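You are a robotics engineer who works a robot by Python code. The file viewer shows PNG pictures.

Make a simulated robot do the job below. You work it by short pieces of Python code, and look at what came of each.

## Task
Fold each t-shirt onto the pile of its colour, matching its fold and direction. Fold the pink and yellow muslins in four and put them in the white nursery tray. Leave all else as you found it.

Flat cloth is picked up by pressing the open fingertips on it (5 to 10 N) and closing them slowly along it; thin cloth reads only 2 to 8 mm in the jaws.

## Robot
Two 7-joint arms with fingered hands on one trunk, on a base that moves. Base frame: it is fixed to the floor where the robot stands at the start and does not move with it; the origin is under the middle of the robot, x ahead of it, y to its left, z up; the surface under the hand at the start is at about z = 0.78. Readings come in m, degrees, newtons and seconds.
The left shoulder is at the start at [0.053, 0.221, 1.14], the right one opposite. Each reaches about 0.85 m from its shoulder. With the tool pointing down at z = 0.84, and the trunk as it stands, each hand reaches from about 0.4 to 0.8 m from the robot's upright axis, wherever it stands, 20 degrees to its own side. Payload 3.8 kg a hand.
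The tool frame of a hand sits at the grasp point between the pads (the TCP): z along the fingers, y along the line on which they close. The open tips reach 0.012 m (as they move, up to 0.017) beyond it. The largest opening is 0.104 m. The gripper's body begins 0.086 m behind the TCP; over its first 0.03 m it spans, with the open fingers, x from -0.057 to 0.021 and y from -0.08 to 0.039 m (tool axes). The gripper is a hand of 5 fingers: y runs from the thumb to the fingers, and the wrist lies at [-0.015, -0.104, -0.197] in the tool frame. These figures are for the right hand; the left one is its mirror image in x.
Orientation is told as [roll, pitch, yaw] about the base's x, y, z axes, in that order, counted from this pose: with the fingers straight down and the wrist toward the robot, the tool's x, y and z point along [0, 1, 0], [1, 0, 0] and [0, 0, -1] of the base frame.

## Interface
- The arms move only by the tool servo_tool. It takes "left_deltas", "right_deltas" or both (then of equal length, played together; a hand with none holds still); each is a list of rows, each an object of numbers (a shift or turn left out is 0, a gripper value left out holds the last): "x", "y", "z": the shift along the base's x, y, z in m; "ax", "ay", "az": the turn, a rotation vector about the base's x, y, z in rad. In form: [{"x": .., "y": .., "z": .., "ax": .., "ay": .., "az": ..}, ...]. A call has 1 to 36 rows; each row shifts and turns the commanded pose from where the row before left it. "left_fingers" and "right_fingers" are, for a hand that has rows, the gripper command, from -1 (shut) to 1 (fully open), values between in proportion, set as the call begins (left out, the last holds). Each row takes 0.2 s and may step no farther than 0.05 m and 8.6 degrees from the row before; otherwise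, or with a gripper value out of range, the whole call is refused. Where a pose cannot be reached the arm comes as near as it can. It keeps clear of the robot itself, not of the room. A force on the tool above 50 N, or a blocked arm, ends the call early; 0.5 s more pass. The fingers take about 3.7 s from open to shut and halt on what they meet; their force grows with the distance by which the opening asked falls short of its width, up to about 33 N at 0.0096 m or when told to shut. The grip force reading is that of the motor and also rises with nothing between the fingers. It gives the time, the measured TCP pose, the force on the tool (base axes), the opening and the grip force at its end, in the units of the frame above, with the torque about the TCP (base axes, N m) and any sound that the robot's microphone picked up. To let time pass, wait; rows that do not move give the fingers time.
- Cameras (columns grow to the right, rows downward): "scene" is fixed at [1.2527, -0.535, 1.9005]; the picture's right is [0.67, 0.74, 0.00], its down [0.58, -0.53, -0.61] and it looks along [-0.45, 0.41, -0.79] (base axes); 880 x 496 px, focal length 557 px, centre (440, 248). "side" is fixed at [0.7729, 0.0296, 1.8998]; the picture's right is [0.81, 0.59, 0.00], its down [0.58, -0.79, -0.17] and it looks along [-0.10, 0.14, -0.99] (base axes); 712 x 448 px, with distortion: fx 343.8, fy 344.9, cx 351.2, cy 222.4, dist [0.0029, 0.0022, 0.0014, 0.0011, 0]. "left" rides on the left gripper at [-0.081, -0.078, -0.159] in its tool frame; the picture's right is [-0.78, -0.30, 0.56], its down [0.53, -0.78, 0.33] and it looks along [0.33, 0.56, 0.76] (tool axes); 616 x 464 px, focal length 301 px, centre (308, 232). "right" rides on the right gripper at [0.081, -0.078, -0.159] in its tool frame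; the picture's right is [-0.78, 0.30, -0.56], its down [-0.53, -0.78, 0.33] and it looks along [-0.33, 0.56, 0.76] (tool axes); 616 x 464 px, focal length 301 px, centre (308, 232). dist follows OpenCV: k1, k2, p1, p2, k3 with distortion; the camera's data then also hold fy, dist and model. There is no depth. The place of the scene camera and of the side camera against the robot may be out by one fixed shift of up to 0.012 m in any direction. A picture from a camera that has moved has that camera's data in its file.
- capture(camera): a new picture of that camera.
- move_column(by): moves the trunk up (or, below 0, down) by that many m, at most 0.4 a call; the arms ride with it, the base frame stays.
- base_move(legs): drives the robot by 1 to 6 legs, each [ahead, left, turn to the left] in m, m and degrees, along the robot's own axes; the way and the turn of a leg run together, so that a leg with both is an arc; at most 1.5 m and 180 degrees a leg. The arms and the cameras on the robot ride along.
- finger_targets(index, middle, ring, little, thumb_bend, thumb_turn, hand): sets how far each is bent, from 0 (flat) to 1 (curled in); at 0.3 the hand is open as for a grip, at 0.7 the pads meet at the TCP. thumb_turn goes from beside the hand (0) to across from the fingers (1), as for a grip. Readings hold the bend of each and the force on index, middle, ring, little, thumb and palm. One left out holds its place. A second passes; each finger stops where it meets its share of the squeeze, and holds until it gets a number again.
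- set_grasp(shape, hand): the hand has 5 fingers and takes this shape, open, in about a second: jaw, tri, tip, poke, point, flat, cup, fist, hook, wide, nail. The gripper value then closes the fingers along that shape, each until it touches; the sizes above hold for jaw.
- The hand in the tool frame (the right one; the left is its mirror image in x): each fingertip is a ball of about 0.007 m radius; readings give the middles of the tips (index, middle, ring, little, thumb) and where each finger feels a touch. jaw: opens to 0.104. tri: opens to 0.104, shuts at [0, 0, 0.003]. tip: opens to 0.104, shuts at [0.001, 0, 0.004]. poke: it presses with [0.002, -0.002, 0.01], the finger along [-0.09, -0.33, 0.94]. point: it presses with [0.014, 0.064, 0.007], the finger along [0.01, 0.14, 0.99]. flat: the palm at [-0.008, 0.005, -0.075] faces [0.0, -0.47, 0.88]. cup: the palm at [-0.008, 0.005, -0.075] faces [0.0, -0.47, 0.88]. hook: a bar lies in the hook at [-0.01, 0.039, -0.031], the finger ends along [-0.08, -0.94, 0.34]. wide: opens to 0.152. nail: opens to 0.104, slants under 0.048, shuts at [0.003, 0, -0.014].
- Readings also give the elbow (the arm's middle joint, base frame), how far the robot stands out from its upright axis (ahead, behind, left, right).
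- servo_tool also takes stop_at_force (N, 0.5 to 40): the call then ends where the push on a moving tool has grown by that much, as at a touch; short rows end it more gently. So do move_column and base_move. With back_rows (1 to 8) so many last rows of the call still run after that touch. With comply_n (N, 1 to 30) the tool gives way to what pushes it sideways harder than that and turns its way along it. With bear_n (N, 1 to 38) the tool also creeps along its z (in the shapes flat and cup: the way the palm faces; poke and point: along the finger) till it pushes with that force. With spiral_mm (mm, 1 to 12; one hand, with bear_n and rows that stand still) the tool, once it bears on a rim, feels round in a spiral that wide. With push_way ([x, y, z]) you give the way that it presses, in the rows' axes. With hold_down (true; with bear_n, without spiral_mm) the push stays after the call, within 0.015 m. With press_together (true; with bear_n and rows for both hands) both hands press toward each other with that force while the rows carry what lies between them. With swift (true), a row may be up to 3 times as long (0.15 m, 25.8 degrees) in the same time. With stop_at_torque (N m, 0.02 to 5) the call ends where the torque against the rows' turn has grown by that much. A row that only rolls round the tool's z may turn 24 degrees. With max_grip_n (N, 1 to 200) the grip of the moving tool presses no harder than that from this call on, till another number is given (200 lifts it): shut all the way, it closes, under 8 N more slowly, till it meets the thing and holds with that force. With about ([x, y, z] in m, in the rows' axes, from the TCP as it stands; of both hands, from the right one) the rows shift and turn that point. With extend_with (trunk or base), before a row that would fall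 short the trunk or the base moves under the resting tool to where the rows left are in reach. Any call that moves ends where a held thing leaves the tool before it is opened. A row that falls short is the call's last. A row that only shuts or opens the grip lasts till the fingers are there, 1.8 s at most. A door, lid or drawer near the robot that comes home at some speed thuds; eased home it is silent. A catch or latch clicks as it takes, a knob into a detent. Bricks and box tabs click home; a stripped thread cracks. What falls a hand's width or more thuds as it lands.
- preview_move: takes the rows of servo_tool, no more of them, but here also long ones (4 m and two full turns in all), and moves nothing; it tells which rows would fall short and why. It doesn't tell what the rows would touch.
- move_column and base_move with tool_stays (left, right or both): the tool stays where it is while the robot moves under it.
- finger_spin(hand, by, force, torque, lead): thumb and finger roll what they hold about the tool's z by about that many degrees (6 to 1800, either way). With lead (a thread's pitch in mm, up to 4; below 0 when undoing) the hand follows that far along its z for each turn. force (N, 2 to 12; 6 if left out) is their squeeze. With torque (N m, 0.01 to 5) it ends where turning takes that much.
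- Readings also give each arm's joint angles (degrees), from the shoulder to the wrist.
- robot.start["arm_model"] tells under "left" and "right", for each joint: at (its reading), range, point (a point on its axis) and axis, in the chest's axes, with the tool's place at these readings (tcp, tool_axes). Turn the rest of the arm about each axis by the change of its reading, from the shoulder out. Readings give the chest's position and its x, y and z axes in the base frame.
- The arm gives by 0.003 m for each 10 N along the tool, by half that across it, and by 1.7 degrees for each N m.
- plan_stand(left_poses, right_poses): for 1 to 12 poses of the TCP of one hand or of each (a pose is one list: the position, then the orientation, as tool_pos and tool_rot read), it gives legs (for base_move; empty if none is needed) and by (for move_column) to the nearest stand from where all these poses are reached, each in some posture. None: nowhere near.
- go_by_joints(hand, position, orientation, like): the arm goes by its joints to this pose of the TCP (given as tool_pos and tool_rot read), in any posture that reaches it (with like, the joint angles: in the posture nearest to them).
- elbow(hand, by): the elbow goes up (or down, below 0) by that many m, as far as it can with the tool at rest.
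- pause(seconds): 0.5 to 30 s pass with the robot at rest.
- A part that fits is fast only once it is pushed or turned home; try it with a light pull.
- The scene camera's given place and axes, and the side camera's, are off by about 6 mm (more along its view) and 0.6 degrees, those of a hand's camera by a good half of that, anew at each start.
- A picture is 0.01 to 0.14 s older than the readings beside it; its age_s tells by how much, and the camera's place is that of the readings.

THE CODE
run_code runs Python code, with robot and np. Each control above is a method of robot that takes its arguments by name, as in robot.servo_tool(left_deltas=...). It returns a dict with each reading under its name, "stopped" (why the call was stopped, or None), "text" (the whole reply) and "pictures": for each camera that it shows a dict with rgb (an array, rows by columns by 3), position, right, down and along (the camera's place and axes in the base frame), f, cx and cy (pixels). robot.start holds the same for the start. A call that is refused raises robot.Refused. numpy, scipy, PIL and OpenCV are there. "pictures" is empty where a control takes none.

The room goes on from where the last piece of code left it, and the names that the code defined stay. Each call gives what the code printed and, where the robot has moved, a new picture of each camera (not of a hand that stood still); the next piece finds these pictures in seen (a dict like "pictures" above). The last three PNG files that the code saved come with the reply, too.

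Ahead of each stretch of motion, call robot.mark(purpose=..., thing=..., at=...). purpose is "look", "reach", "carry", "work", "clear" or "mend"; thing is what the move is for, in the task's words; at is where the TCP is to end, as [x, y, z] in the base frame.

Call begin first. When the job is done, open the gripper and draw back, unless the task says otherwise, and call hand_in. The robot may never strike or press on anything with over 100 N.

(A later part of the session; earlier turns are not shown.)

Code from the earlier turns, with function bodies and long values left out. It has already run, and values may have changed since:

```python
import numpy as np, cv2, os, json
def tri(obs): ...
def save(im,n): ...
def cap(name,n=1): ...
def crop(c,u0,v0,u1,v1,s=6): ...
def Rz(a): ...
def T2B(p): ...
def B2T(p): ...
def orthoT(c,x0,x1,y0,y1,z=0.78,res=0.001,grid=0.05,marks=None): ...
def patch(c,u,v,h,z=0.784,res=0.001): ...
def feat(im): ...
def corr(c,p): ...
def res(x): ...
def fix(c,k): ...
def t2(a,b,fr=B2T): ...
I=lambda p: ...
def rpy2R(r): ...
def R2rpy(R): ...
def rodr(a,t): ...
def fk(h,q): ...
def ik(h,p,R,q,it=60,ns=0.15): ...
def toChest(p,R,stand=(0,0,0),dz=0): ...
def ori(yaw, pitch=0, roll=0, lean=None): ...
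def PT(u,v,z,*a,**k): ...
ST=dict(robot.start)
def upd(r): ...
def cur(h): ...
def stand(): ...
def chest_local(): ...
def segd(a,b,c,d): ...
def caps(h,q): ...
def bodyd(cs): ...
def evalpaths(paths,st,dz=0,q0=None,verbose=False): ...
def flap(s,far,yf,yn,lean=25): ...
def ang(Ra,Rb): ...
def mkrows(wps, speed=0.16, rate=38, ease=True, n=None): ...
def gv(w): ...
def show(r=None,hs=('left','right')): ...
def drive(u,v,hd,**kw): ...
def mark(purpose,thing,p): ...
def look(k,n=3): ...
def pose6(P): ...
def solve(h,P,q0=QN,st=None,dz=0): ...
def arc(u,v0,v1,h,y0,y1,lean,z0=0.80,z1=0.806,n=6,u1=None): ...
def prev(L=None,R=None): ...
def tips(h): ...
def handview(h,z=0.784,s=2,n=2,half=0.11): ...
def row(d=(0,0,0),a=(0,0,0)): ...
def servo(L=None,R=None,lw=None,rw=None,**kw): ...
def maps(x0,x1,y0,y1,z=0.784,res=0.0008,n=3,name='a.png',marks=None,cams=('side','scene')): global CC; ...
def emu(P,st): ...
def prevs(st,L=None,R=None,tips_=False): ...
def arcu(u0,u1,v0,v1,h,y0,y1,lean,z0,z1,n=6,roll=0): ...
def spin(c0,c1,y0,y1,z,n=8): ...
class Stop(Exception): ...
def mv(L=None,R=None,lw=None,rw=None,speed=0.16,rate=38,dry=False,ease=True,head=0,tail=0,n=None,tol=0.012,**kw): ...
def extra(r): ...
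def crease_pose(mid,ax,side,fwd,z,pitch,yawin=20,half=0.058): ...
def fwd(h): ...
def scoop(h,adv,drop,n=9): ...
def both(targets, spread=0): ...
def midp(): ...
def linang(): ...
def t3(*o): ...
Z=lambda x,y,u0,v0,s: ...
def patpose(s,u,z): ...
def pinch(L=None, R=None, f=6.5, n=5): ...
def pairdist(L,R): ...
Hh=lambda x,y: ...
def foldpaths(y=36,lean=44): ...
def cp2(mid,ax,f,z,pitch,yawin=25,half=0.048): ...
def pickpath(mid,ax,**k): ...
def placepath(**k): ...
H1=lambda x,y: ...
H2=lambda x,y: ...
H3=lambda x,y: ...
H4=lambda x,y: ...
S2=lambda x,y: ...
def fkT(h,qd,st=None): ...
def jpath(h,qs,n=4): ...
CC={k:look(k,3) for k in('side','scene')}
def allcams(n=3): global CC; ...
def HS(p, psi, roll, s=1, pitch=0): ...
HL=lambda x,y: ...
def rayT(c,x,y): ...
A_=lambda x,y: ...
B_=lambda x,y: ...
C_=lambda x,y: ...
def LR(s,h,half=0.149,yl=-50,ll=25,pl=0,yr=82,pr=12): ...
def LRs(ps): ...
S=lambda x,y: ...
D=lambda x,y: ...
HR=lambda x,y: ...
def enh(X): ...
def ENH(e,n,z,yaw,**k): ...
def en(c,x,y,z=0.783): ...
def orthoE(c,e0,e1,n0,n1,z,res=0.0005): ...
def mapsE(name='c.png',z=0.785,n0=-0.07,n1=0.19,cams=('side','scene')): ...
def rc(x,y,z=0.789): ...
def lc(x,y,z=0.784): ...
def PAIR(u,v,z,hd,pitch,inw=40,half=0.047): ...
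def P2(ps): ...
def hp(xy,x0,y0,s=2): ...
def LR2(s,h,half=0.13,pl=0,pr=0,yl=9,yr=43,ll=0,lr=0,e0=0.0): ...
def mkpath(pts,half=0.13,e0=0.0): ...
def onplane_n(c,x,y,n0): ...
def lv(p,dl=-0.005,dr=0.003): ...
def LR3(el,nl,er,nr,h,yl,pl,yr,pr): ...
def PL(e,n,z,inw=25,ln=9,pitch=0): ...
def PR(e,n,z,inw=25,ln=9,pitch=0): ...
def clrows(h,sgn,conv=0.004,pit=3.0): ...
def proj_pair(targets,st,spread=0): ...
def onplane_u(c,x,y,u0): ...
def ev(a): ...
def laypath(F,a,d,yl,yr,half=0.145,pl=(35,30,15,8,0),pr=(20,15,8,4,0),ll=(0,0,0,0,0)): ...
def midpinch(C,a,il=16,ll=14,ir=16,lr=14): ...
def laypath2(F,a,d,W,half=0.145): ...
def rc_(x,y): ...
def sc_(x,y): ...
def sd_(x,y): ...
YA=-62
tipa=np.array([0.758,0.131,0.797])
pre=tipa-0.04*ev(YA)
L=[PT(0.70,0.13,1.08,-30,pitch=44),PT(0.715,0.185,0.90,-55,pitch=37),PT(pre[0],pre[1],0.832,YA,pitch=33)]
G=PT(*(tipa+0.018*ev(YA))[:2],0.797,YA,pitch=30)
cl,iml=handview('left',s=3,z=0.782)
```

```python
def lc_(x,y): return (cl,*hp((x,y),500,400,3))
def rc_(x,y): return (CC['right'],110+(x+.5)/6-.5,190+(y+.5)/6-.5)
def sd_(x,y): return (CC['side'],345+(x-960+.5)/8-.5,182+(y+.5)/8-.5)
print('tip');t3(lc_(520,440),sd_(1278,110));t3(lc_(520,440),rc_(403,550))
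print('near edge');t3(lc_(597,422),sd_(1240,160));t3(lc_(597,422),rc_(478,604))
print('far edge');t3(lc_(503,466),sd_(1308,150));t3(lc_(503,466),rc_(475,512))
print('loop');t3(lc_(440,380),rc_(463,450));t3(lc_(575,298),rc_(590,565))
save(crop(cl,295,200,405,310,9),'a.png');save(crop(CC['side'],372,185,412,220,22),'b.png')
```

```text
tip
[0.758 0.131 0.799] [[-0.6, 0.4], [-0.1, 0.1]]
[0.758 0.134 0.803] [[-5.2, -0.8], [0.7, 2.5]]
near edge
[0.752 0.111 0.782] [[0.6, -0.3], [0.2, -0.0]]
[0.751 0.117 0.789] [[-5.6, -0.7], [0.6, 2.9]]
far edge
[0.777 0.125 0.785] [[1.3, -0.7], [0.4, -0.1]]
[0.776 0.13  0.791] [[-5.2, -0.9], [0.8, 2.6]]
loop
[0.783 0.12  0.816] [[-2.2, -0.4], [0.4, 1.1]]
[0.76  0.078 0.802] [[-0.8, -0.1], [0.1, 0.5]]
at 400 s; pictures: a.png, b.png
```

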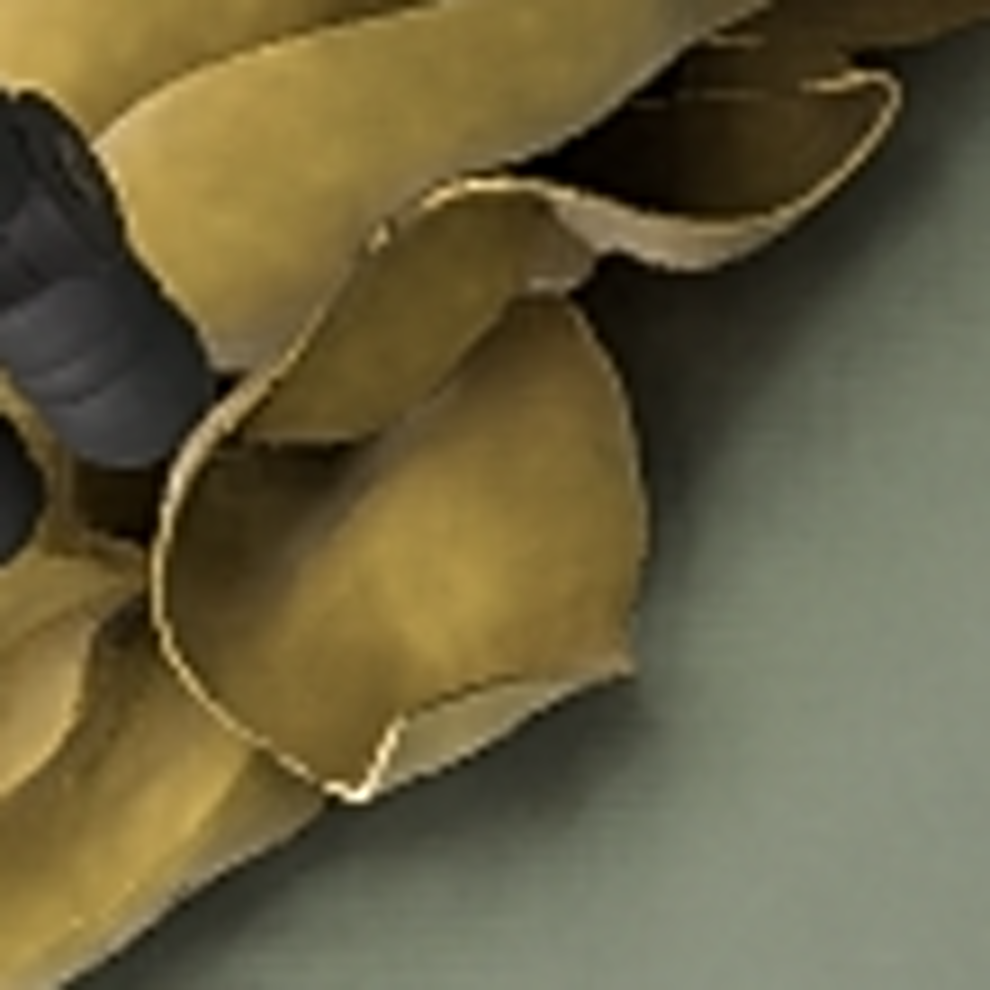

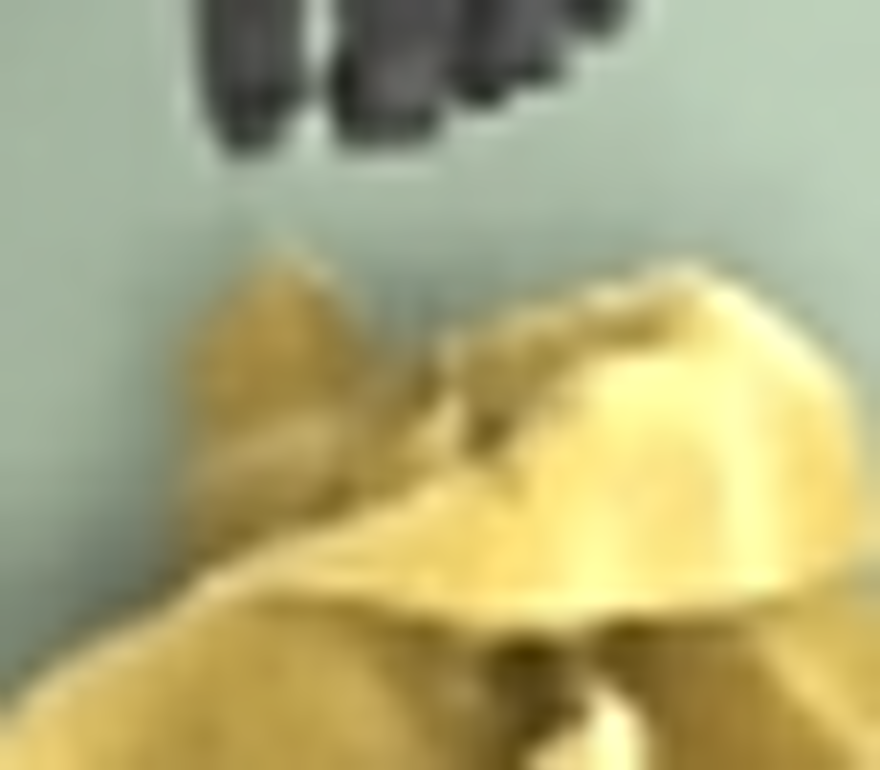

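```python
f_=ev(YA);x_=ev(YA+90);B0=np.array([0.7645,0.118,0])-0.002*x_
def PA(s,z,p): q=B0+s*f_;return PT(q[0],q[1],z,YA,pitch=p)
L=[PA(-0.02,0.822,22),PA(-0.011,0.803,18)]
print(evalpaths({'left':L+[PA(0.003,0.792,18)]},stand(),verbose=True))
mv(L=L,lw=0.029,speed=0.06,rate=20)
allcams(2)
cl,iml=handview('left',s=4,z=0.782);save(iml[750:1500,900:1800],'a.png');save(crop(CC['right'],110,190,270,345,6),'b.png');print(tips('left').round(3))
```

```text
left [0.753 0.135 0.822] [ 51.  35. -35.  66.  99. -59. -66.] 0.0
left [0.758 0.127 0.803] [ 53.  33. -37.  63.  94. -59. -64.] 0.0
left [0.764 0.114 0.792] [ 54.  30. -37.  59.  93. -59. -65.] 0.0
{'mg': 53, 'er': np.float64(0.0), 'body': np.float64(0.249), 'arms': 9, 'elb': np.float64(0.97)}
t 401.5 stopped: None
  left [0.7578 0.1274 0.8027] [  0.1 -18.1 -61.9] w 0.0277 F [-0.1, -0.1, -0.3] ff [0.0, 0.1, 0.1, 0.0, 0.0, 0.0] q [56, 36, -45, 63, 101, -55, -64]
[[0.762 0.106 0.805]
 [0.778 0.114 0.805]
 [0.791 0.121 0.81 ]
 [0.804 0.131 0.822]
 [0.748 0.146 0.793]]
at 402 s; pictures: scene, left, side, a.png, b.png
```

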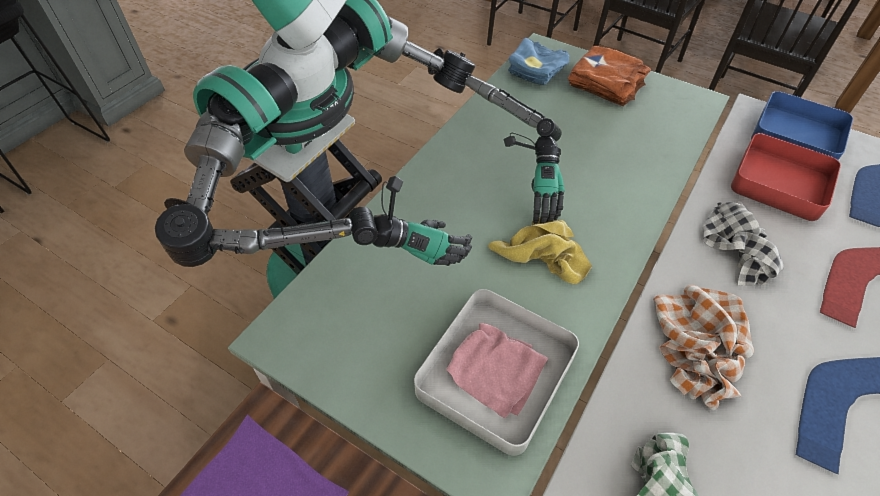

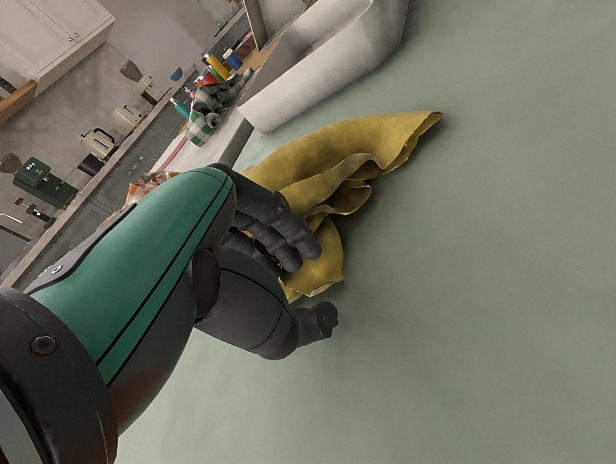

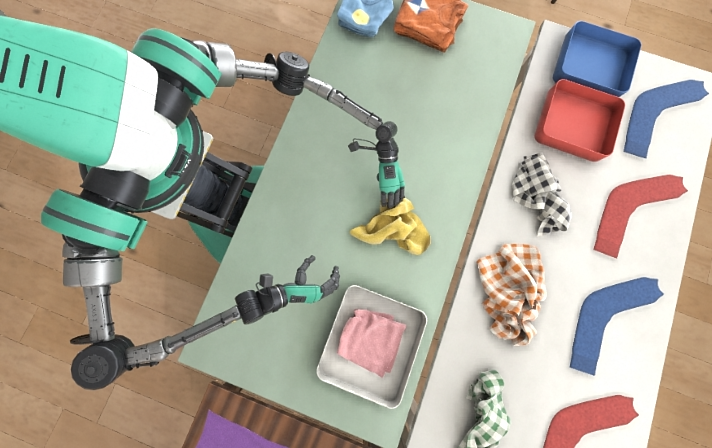

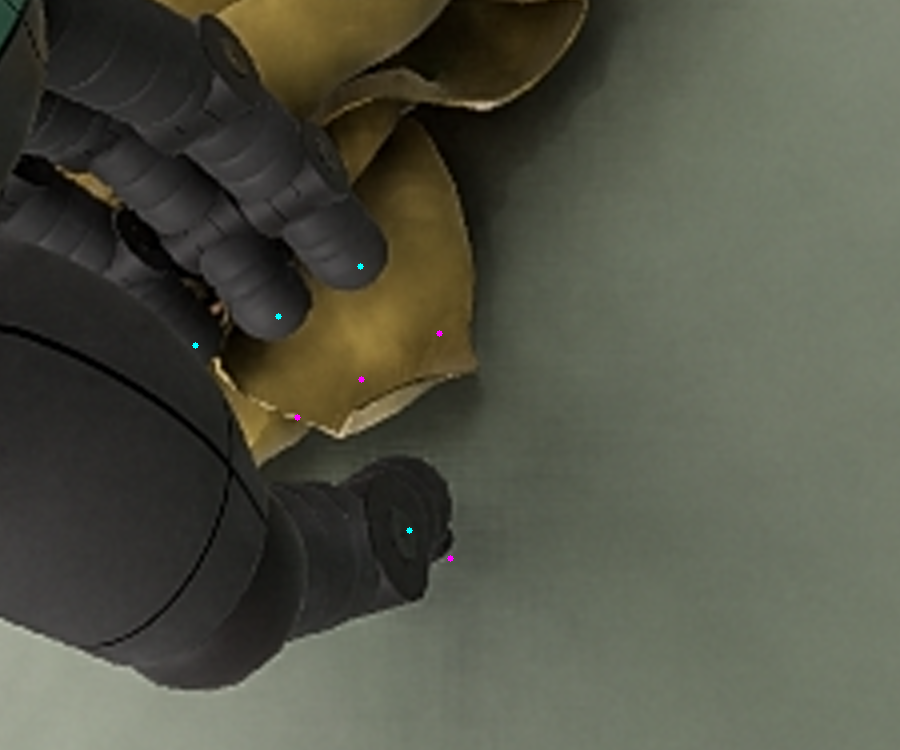

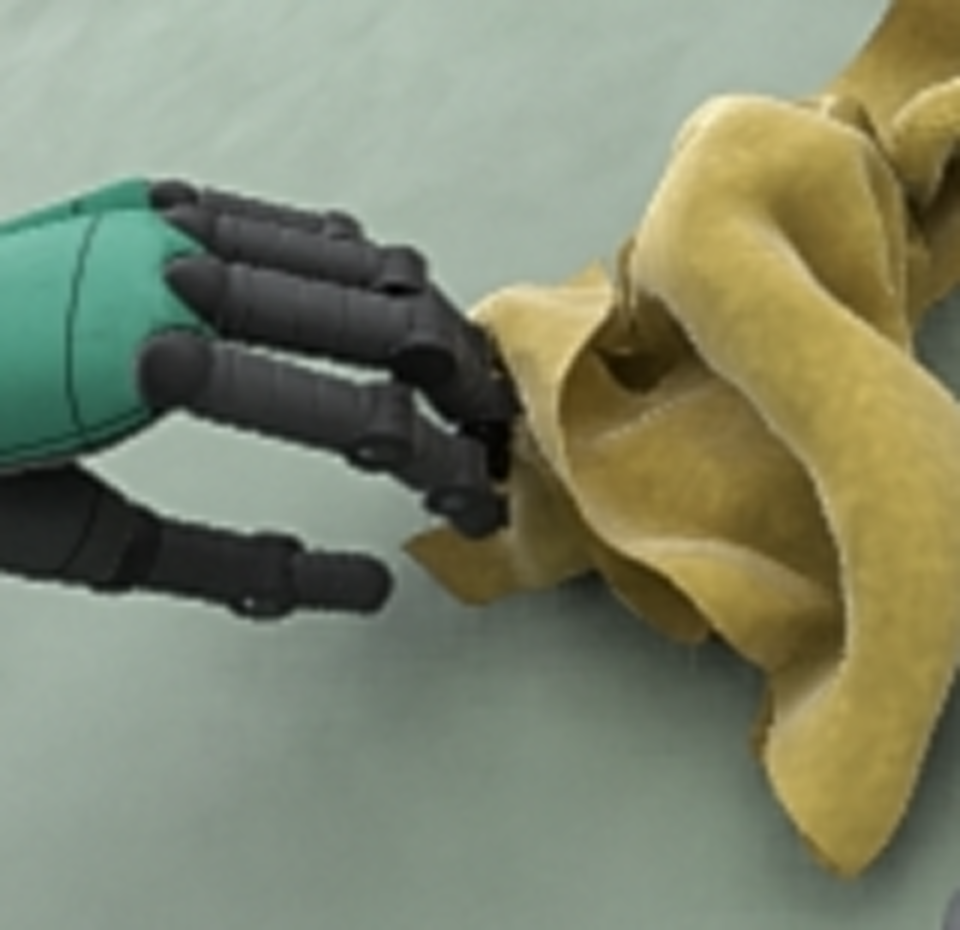

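```python
mv(L=[PA(-0.009,0.7965,6)],speed=0.03,rate=20)
servo(L=[row(f_*0.011/5+np.array([0,0,-0.0006]))]*5+[row()]*2,lw=0,bear_n=4)
allcams(2)
save(crop(CC['left'],235,180,425,370,5),'a.png');save(crop(CC['right'],110,190,270,345,6),'b.png');print(ST['left_fingertips'])
```

```text
t 403.0 stopped: None
  left [0.7592 0.1247 0.7976] [ -0.1  -5.8 -61.9] w 0.0277 F [-0.4, 0.1, 0.2] ff [0.0, 0.0, 0.0, 0.1, 0.0, 0.1] q [64, 34, -53, 61, 91, -60, -54]
t 405.0 stopped: None
  left [0.7639 0.1148 0.7916] [  0.   -5.8 -61.9] w 0.0 F [0.4, -0.2, 2.0] ff [0.1, 0.0, 0.0, 0.0, 0.1, 0.1] q [64, 31, -53, 58, 90, -59, -54]
[[-0.0067, 0.0036, 0.0041], [0.0115, 0.0012, 0.0041], [0.0274, 0.0, 0.0001], [0.0432, 0.0013, -0.0121], [-0.0006, -0.0024, 0.0015]]
at 406 s; pictures: scene, left, side, a.png, b.png
```

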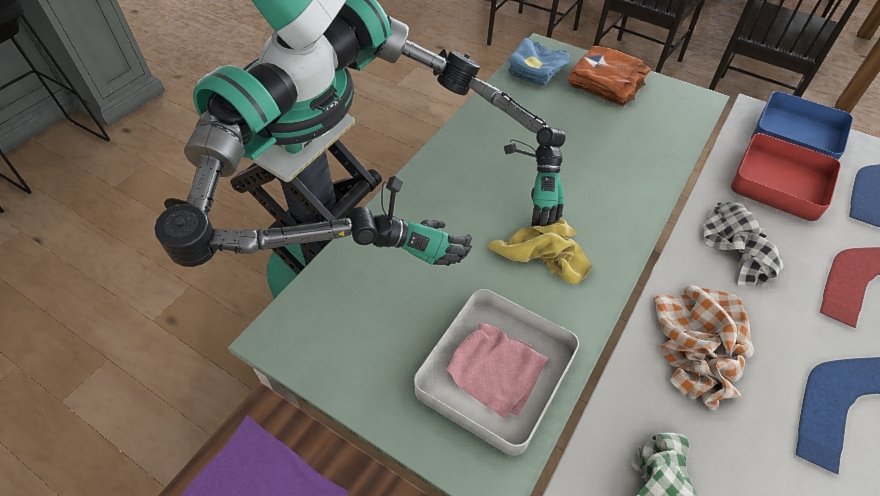

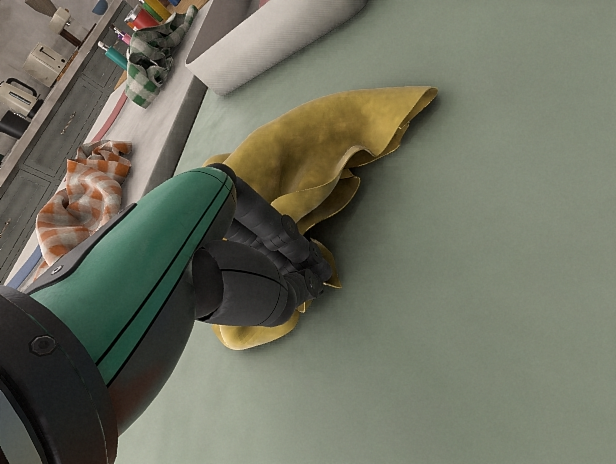

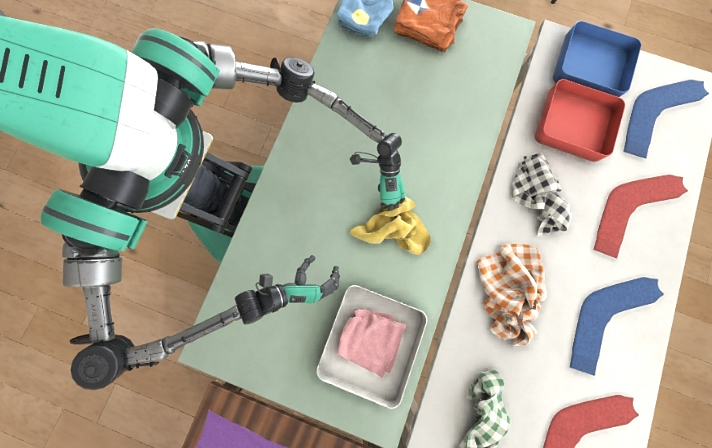

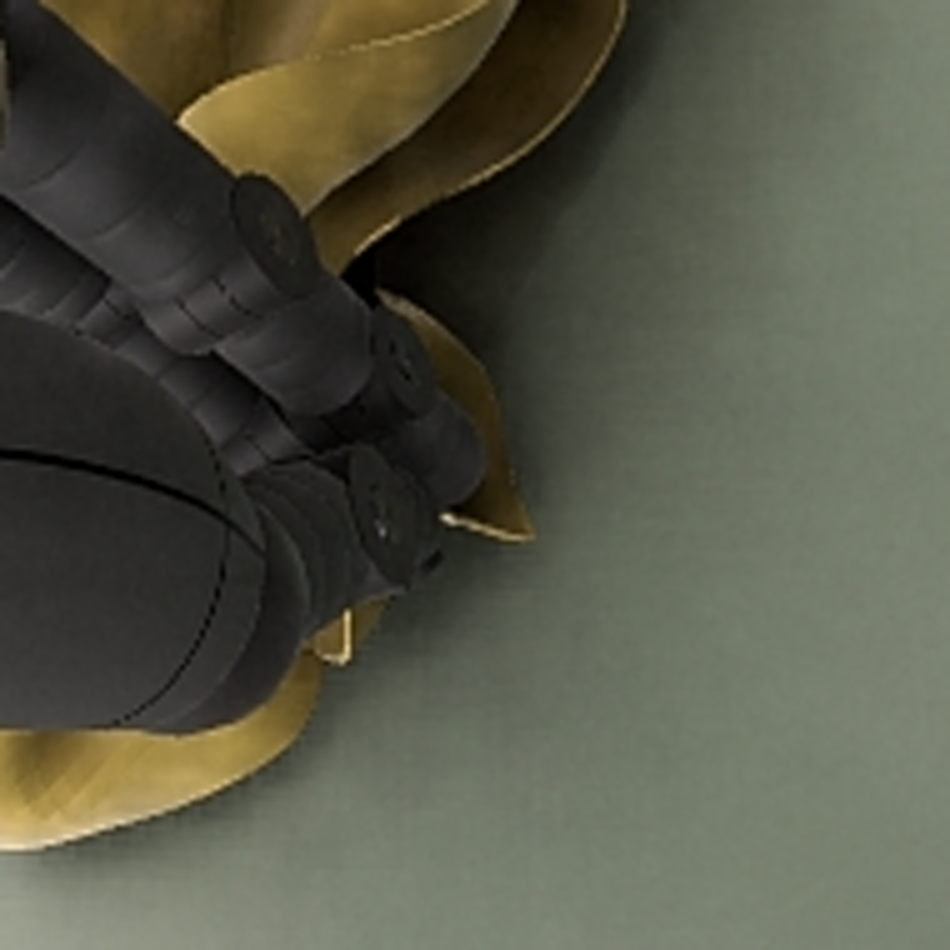

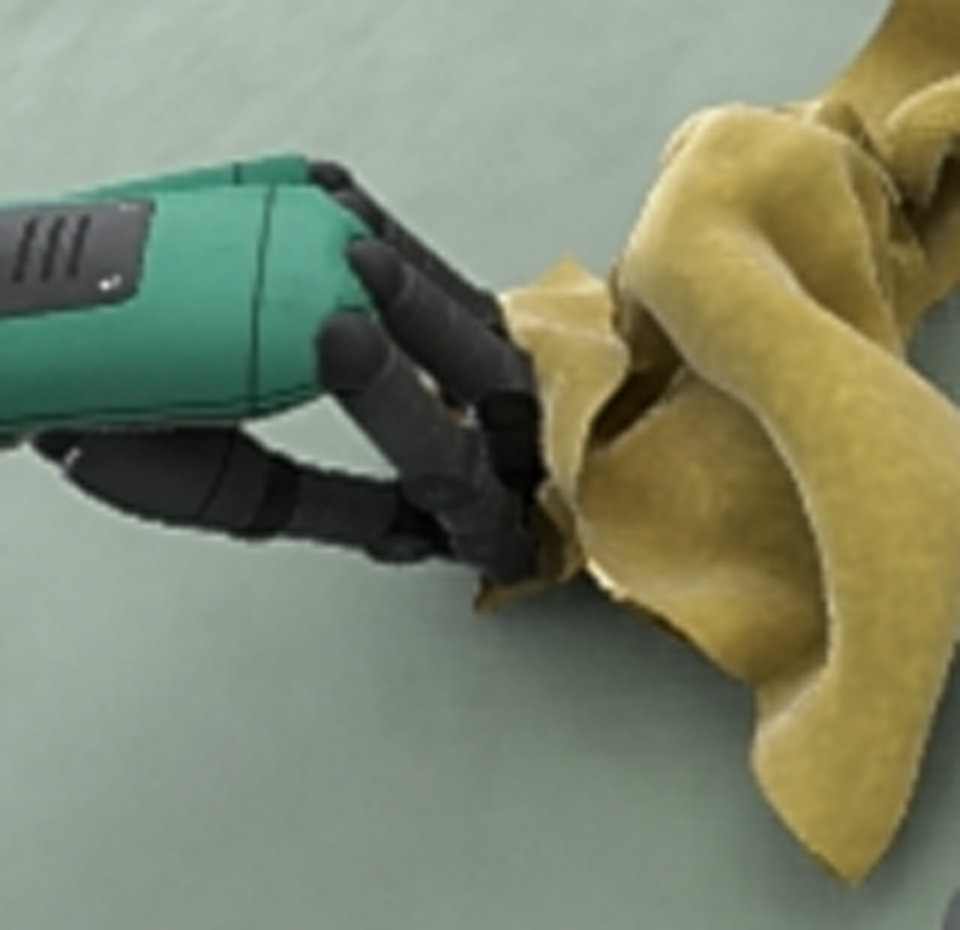

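```python
p0,_=cur('left')
L=[PT(p0[0]-0.004,p0[1]+0.006,0.815,YA,pitch=7),PT(0.745,0.12,0.90,-48,pitch=16)]
mv(L=L,speed=0.08)
allcams(2)
save(crop(CC['left'],235,150,485,400,4),'a.png');save(crop(CC['right'],0,100,300,345,4),'b.png');print(ST['left_fingertips'],ST['left_gripper_force'])
```

```text
t 407.8 stopped: None
  left [0.7444 0.1199 0.8988] [ -0. -16. -48.] w 0.0 F [-0.1, 0.1, -0.2] ff [0.0, 0.0, 0.0, 0.1, 0.0, 0.1] q [60, 48, -48, 88, 85, -50, -26]
[[-0.0063, 0.0029, 0.0048], [0.0113, 0.0008, 0.0055], [0.0274, 0.0, 0.0001], [0.0432, 0.0013, -0.0121], [0.0008, -0.0014, 0.002]] 32.9
at 408 s; pictures: scene, left, side, a.png, b.png
```

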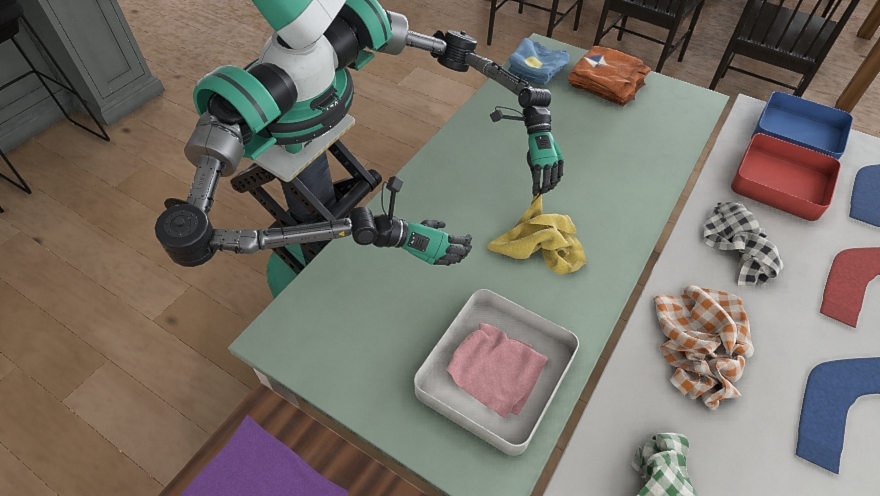

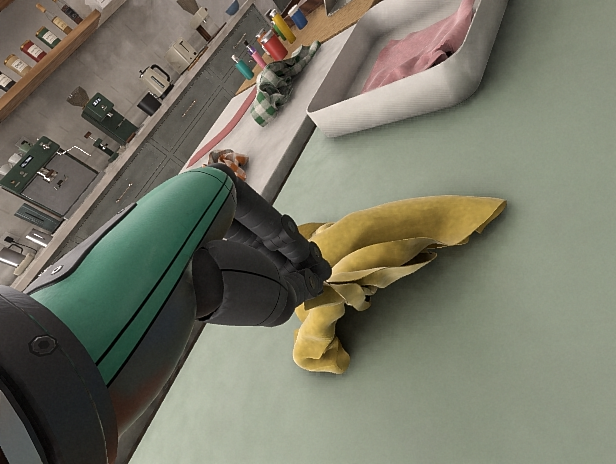

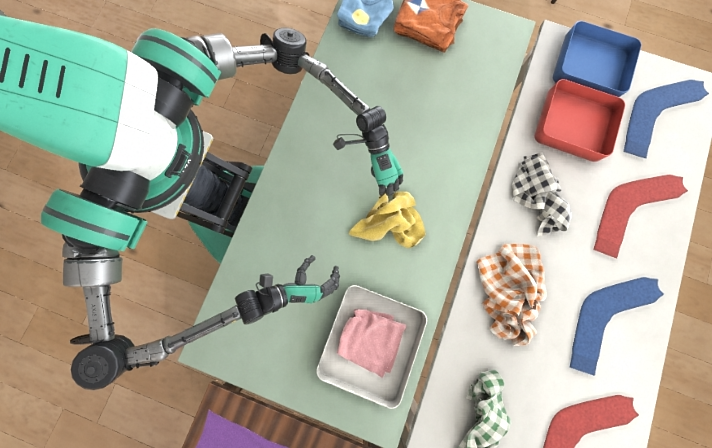

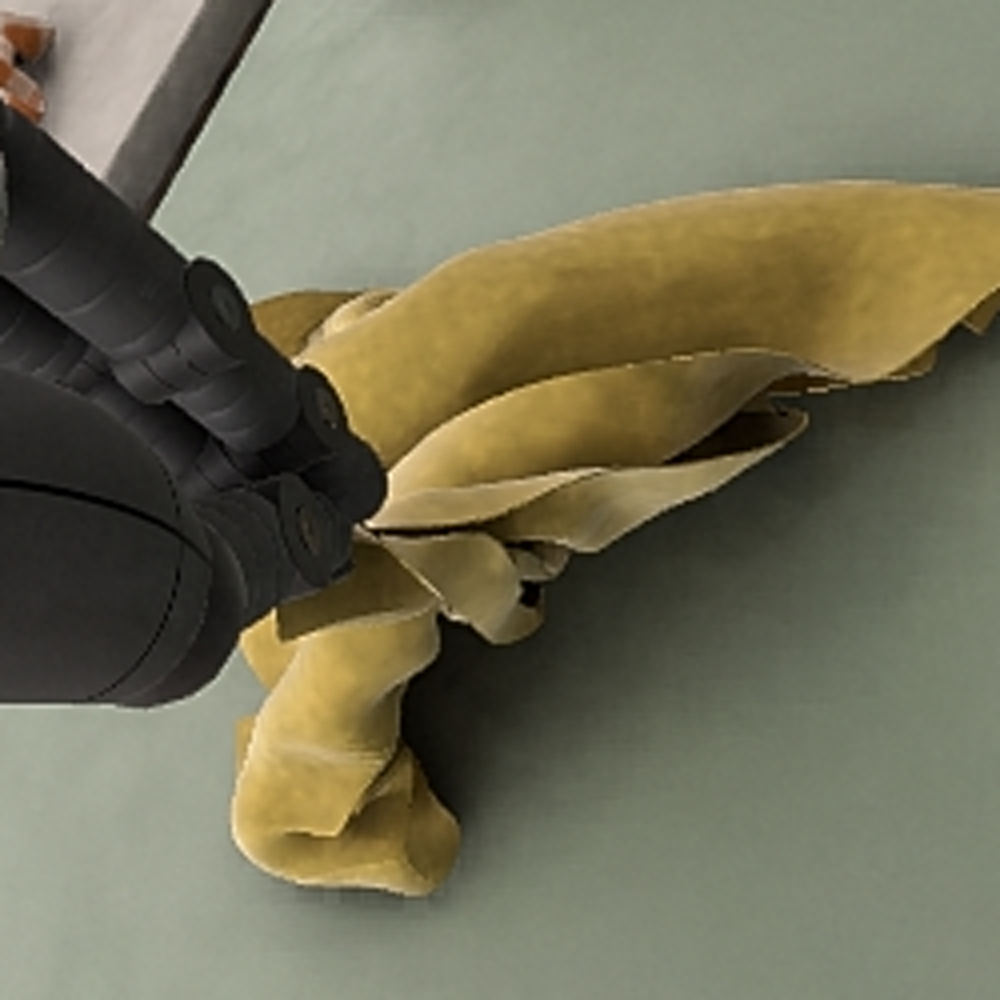

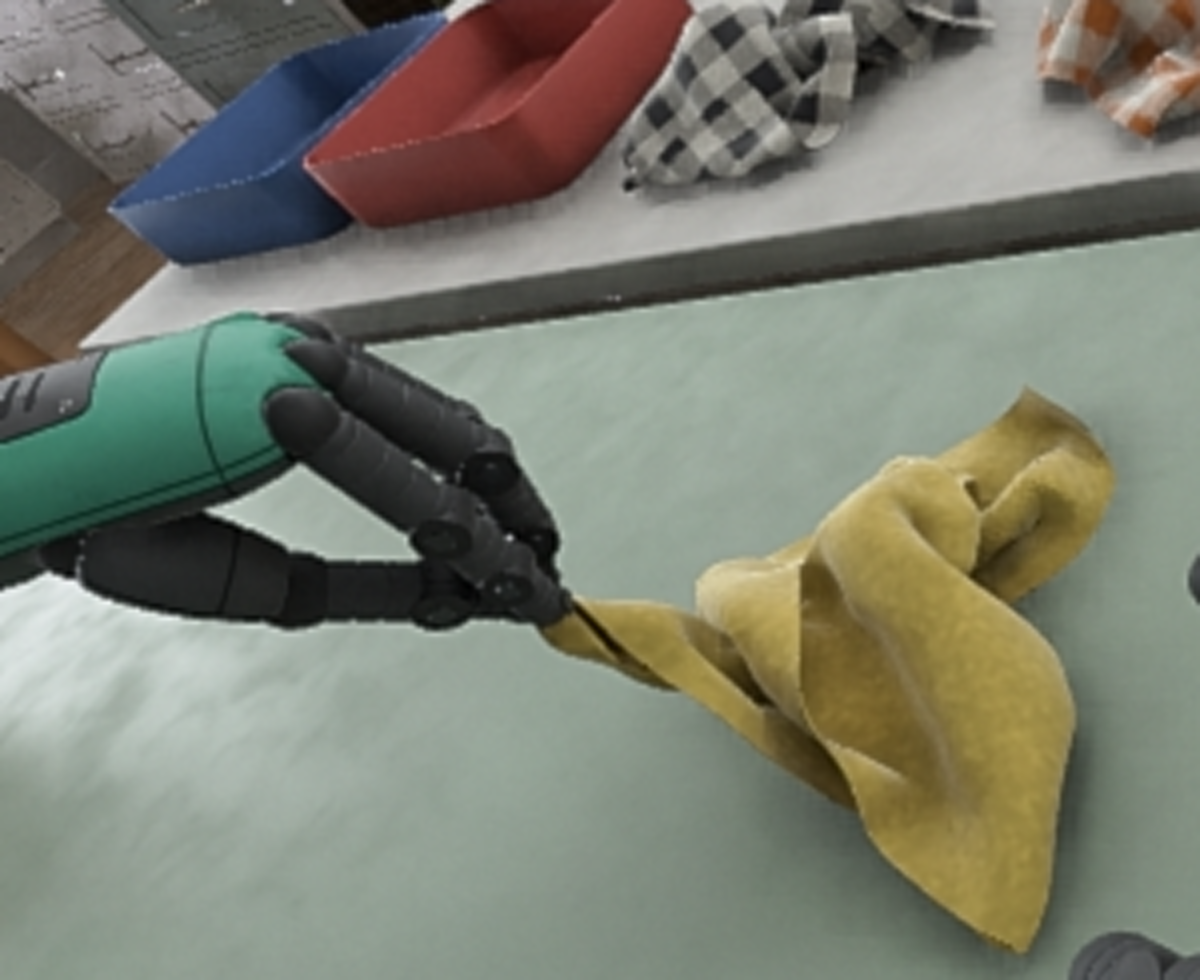

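```python
L=[PT(0.745,0.09,1.05,-35,pitch=25),PT(0.73,0.06,1.19,-22,pitch=35),PT(0.715,0.045,1.255,-15,pitch=40)]
print(evalpaths({'left':L},stand(),verbose=True))
mark('work','yellow muslin',L[-1])
mv(L=L,speed=0.10,tail=3)
allcams(3)
save(np.hstack([cv2.resize(CC[k]['rgb'],None,fx=1.5,fy=1.5) for k in('left','right')]),'a.png');save(np.hstack([crop(CC['scene'],440,40,620,270,4),cv2.resize(crop(CC['side'],310,150,450,290,6),(920,920))]),'b.png')
```

```text
left [0.745 0.09  1.05 ] [ 70.  50. -46. 102.  68. -52.   8.] 0.0
left [0.73 0.06 1.19] [ 83.  44. -45. 109.  49. -65.  34.] 0.0
left [0.715 0.045 1.255] [ 92.  40. -47. 110.  42. -74.  44.] 0.0
{'mg': 34, 'er': np.float64(0.0), 'body': np.float64(0.196), 'arms': 9, 'elb': np.float64(1.06)}
t 412.4 stopped: None
  left [0.7152 0.0457 1.2552] [  0.3 -40.1 -15.2] w 0.0 F [-0.5, 0.7, -1.1] ff [0.0, 0.0, 0.0, 0.0, 0.0, 0.0] q [89, 38, -43, 110, 40, -76, 41]
at 414 s; pictures: scene, left, side, a.png, b.png
```

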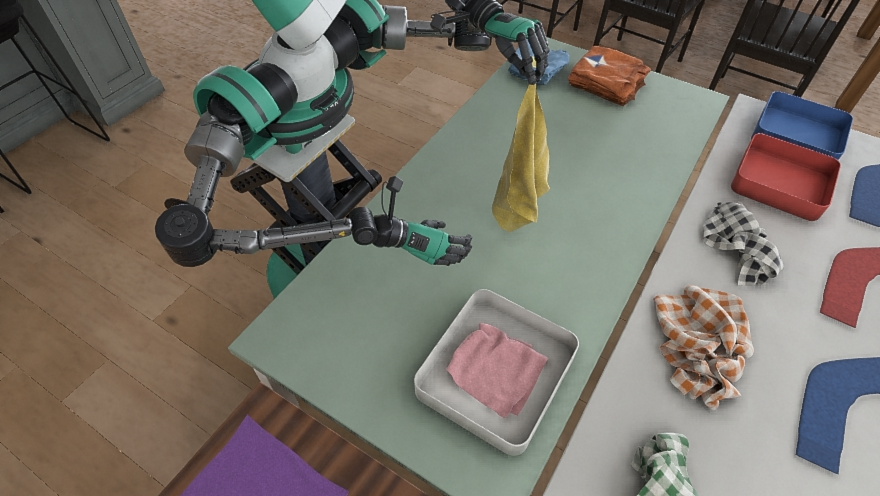

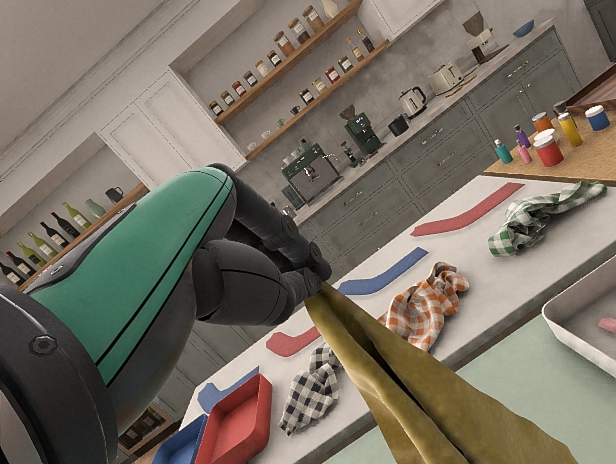

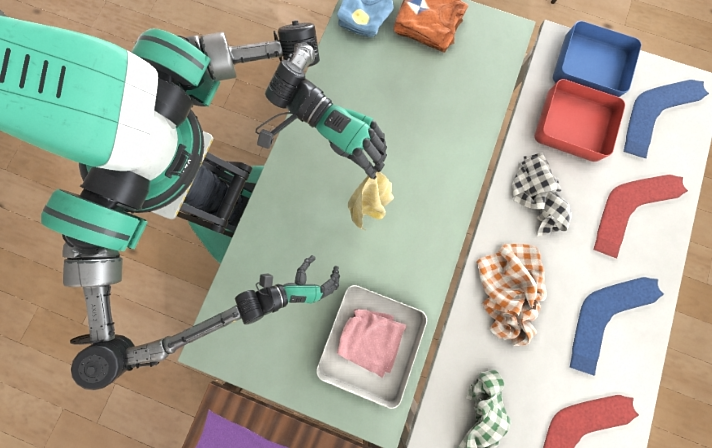

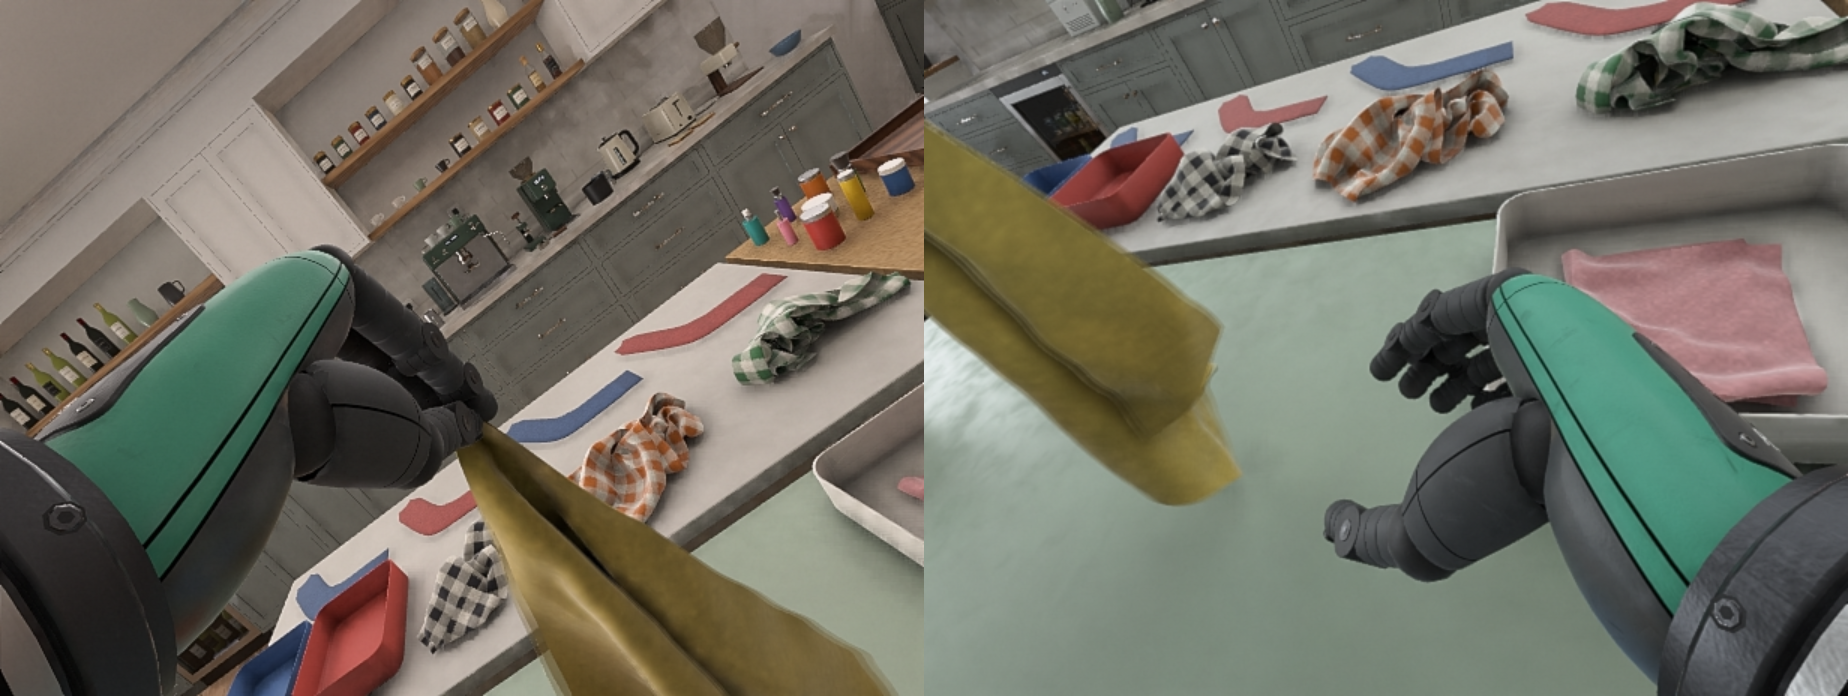

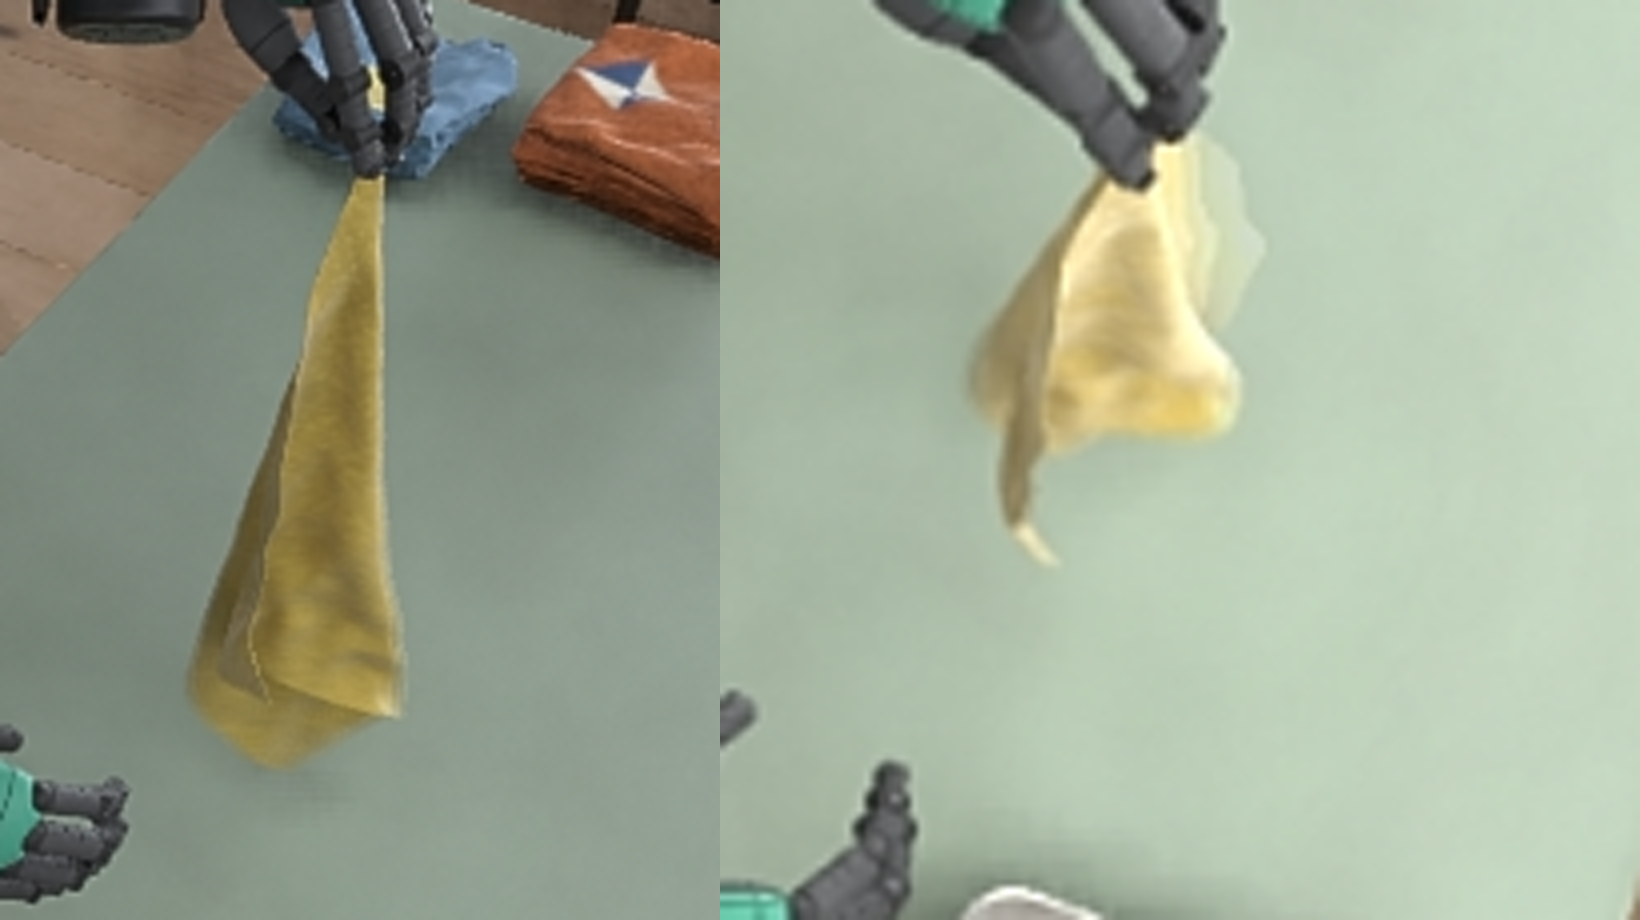

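```python
upd(robot.pause(seconds=1.5));allcams(2)
save(crop(CC['right'],0,80,330,400,3.2),'a.png');save(np.hstack([crop(CC['scene'],470,70,590,250,6),cv2.resize(crop(CC['side'],335,160,425,250,12),(1080,1080))]),'b.png')
```

```text
at 419 s; pictures: scene, side, a.png, b.png
```

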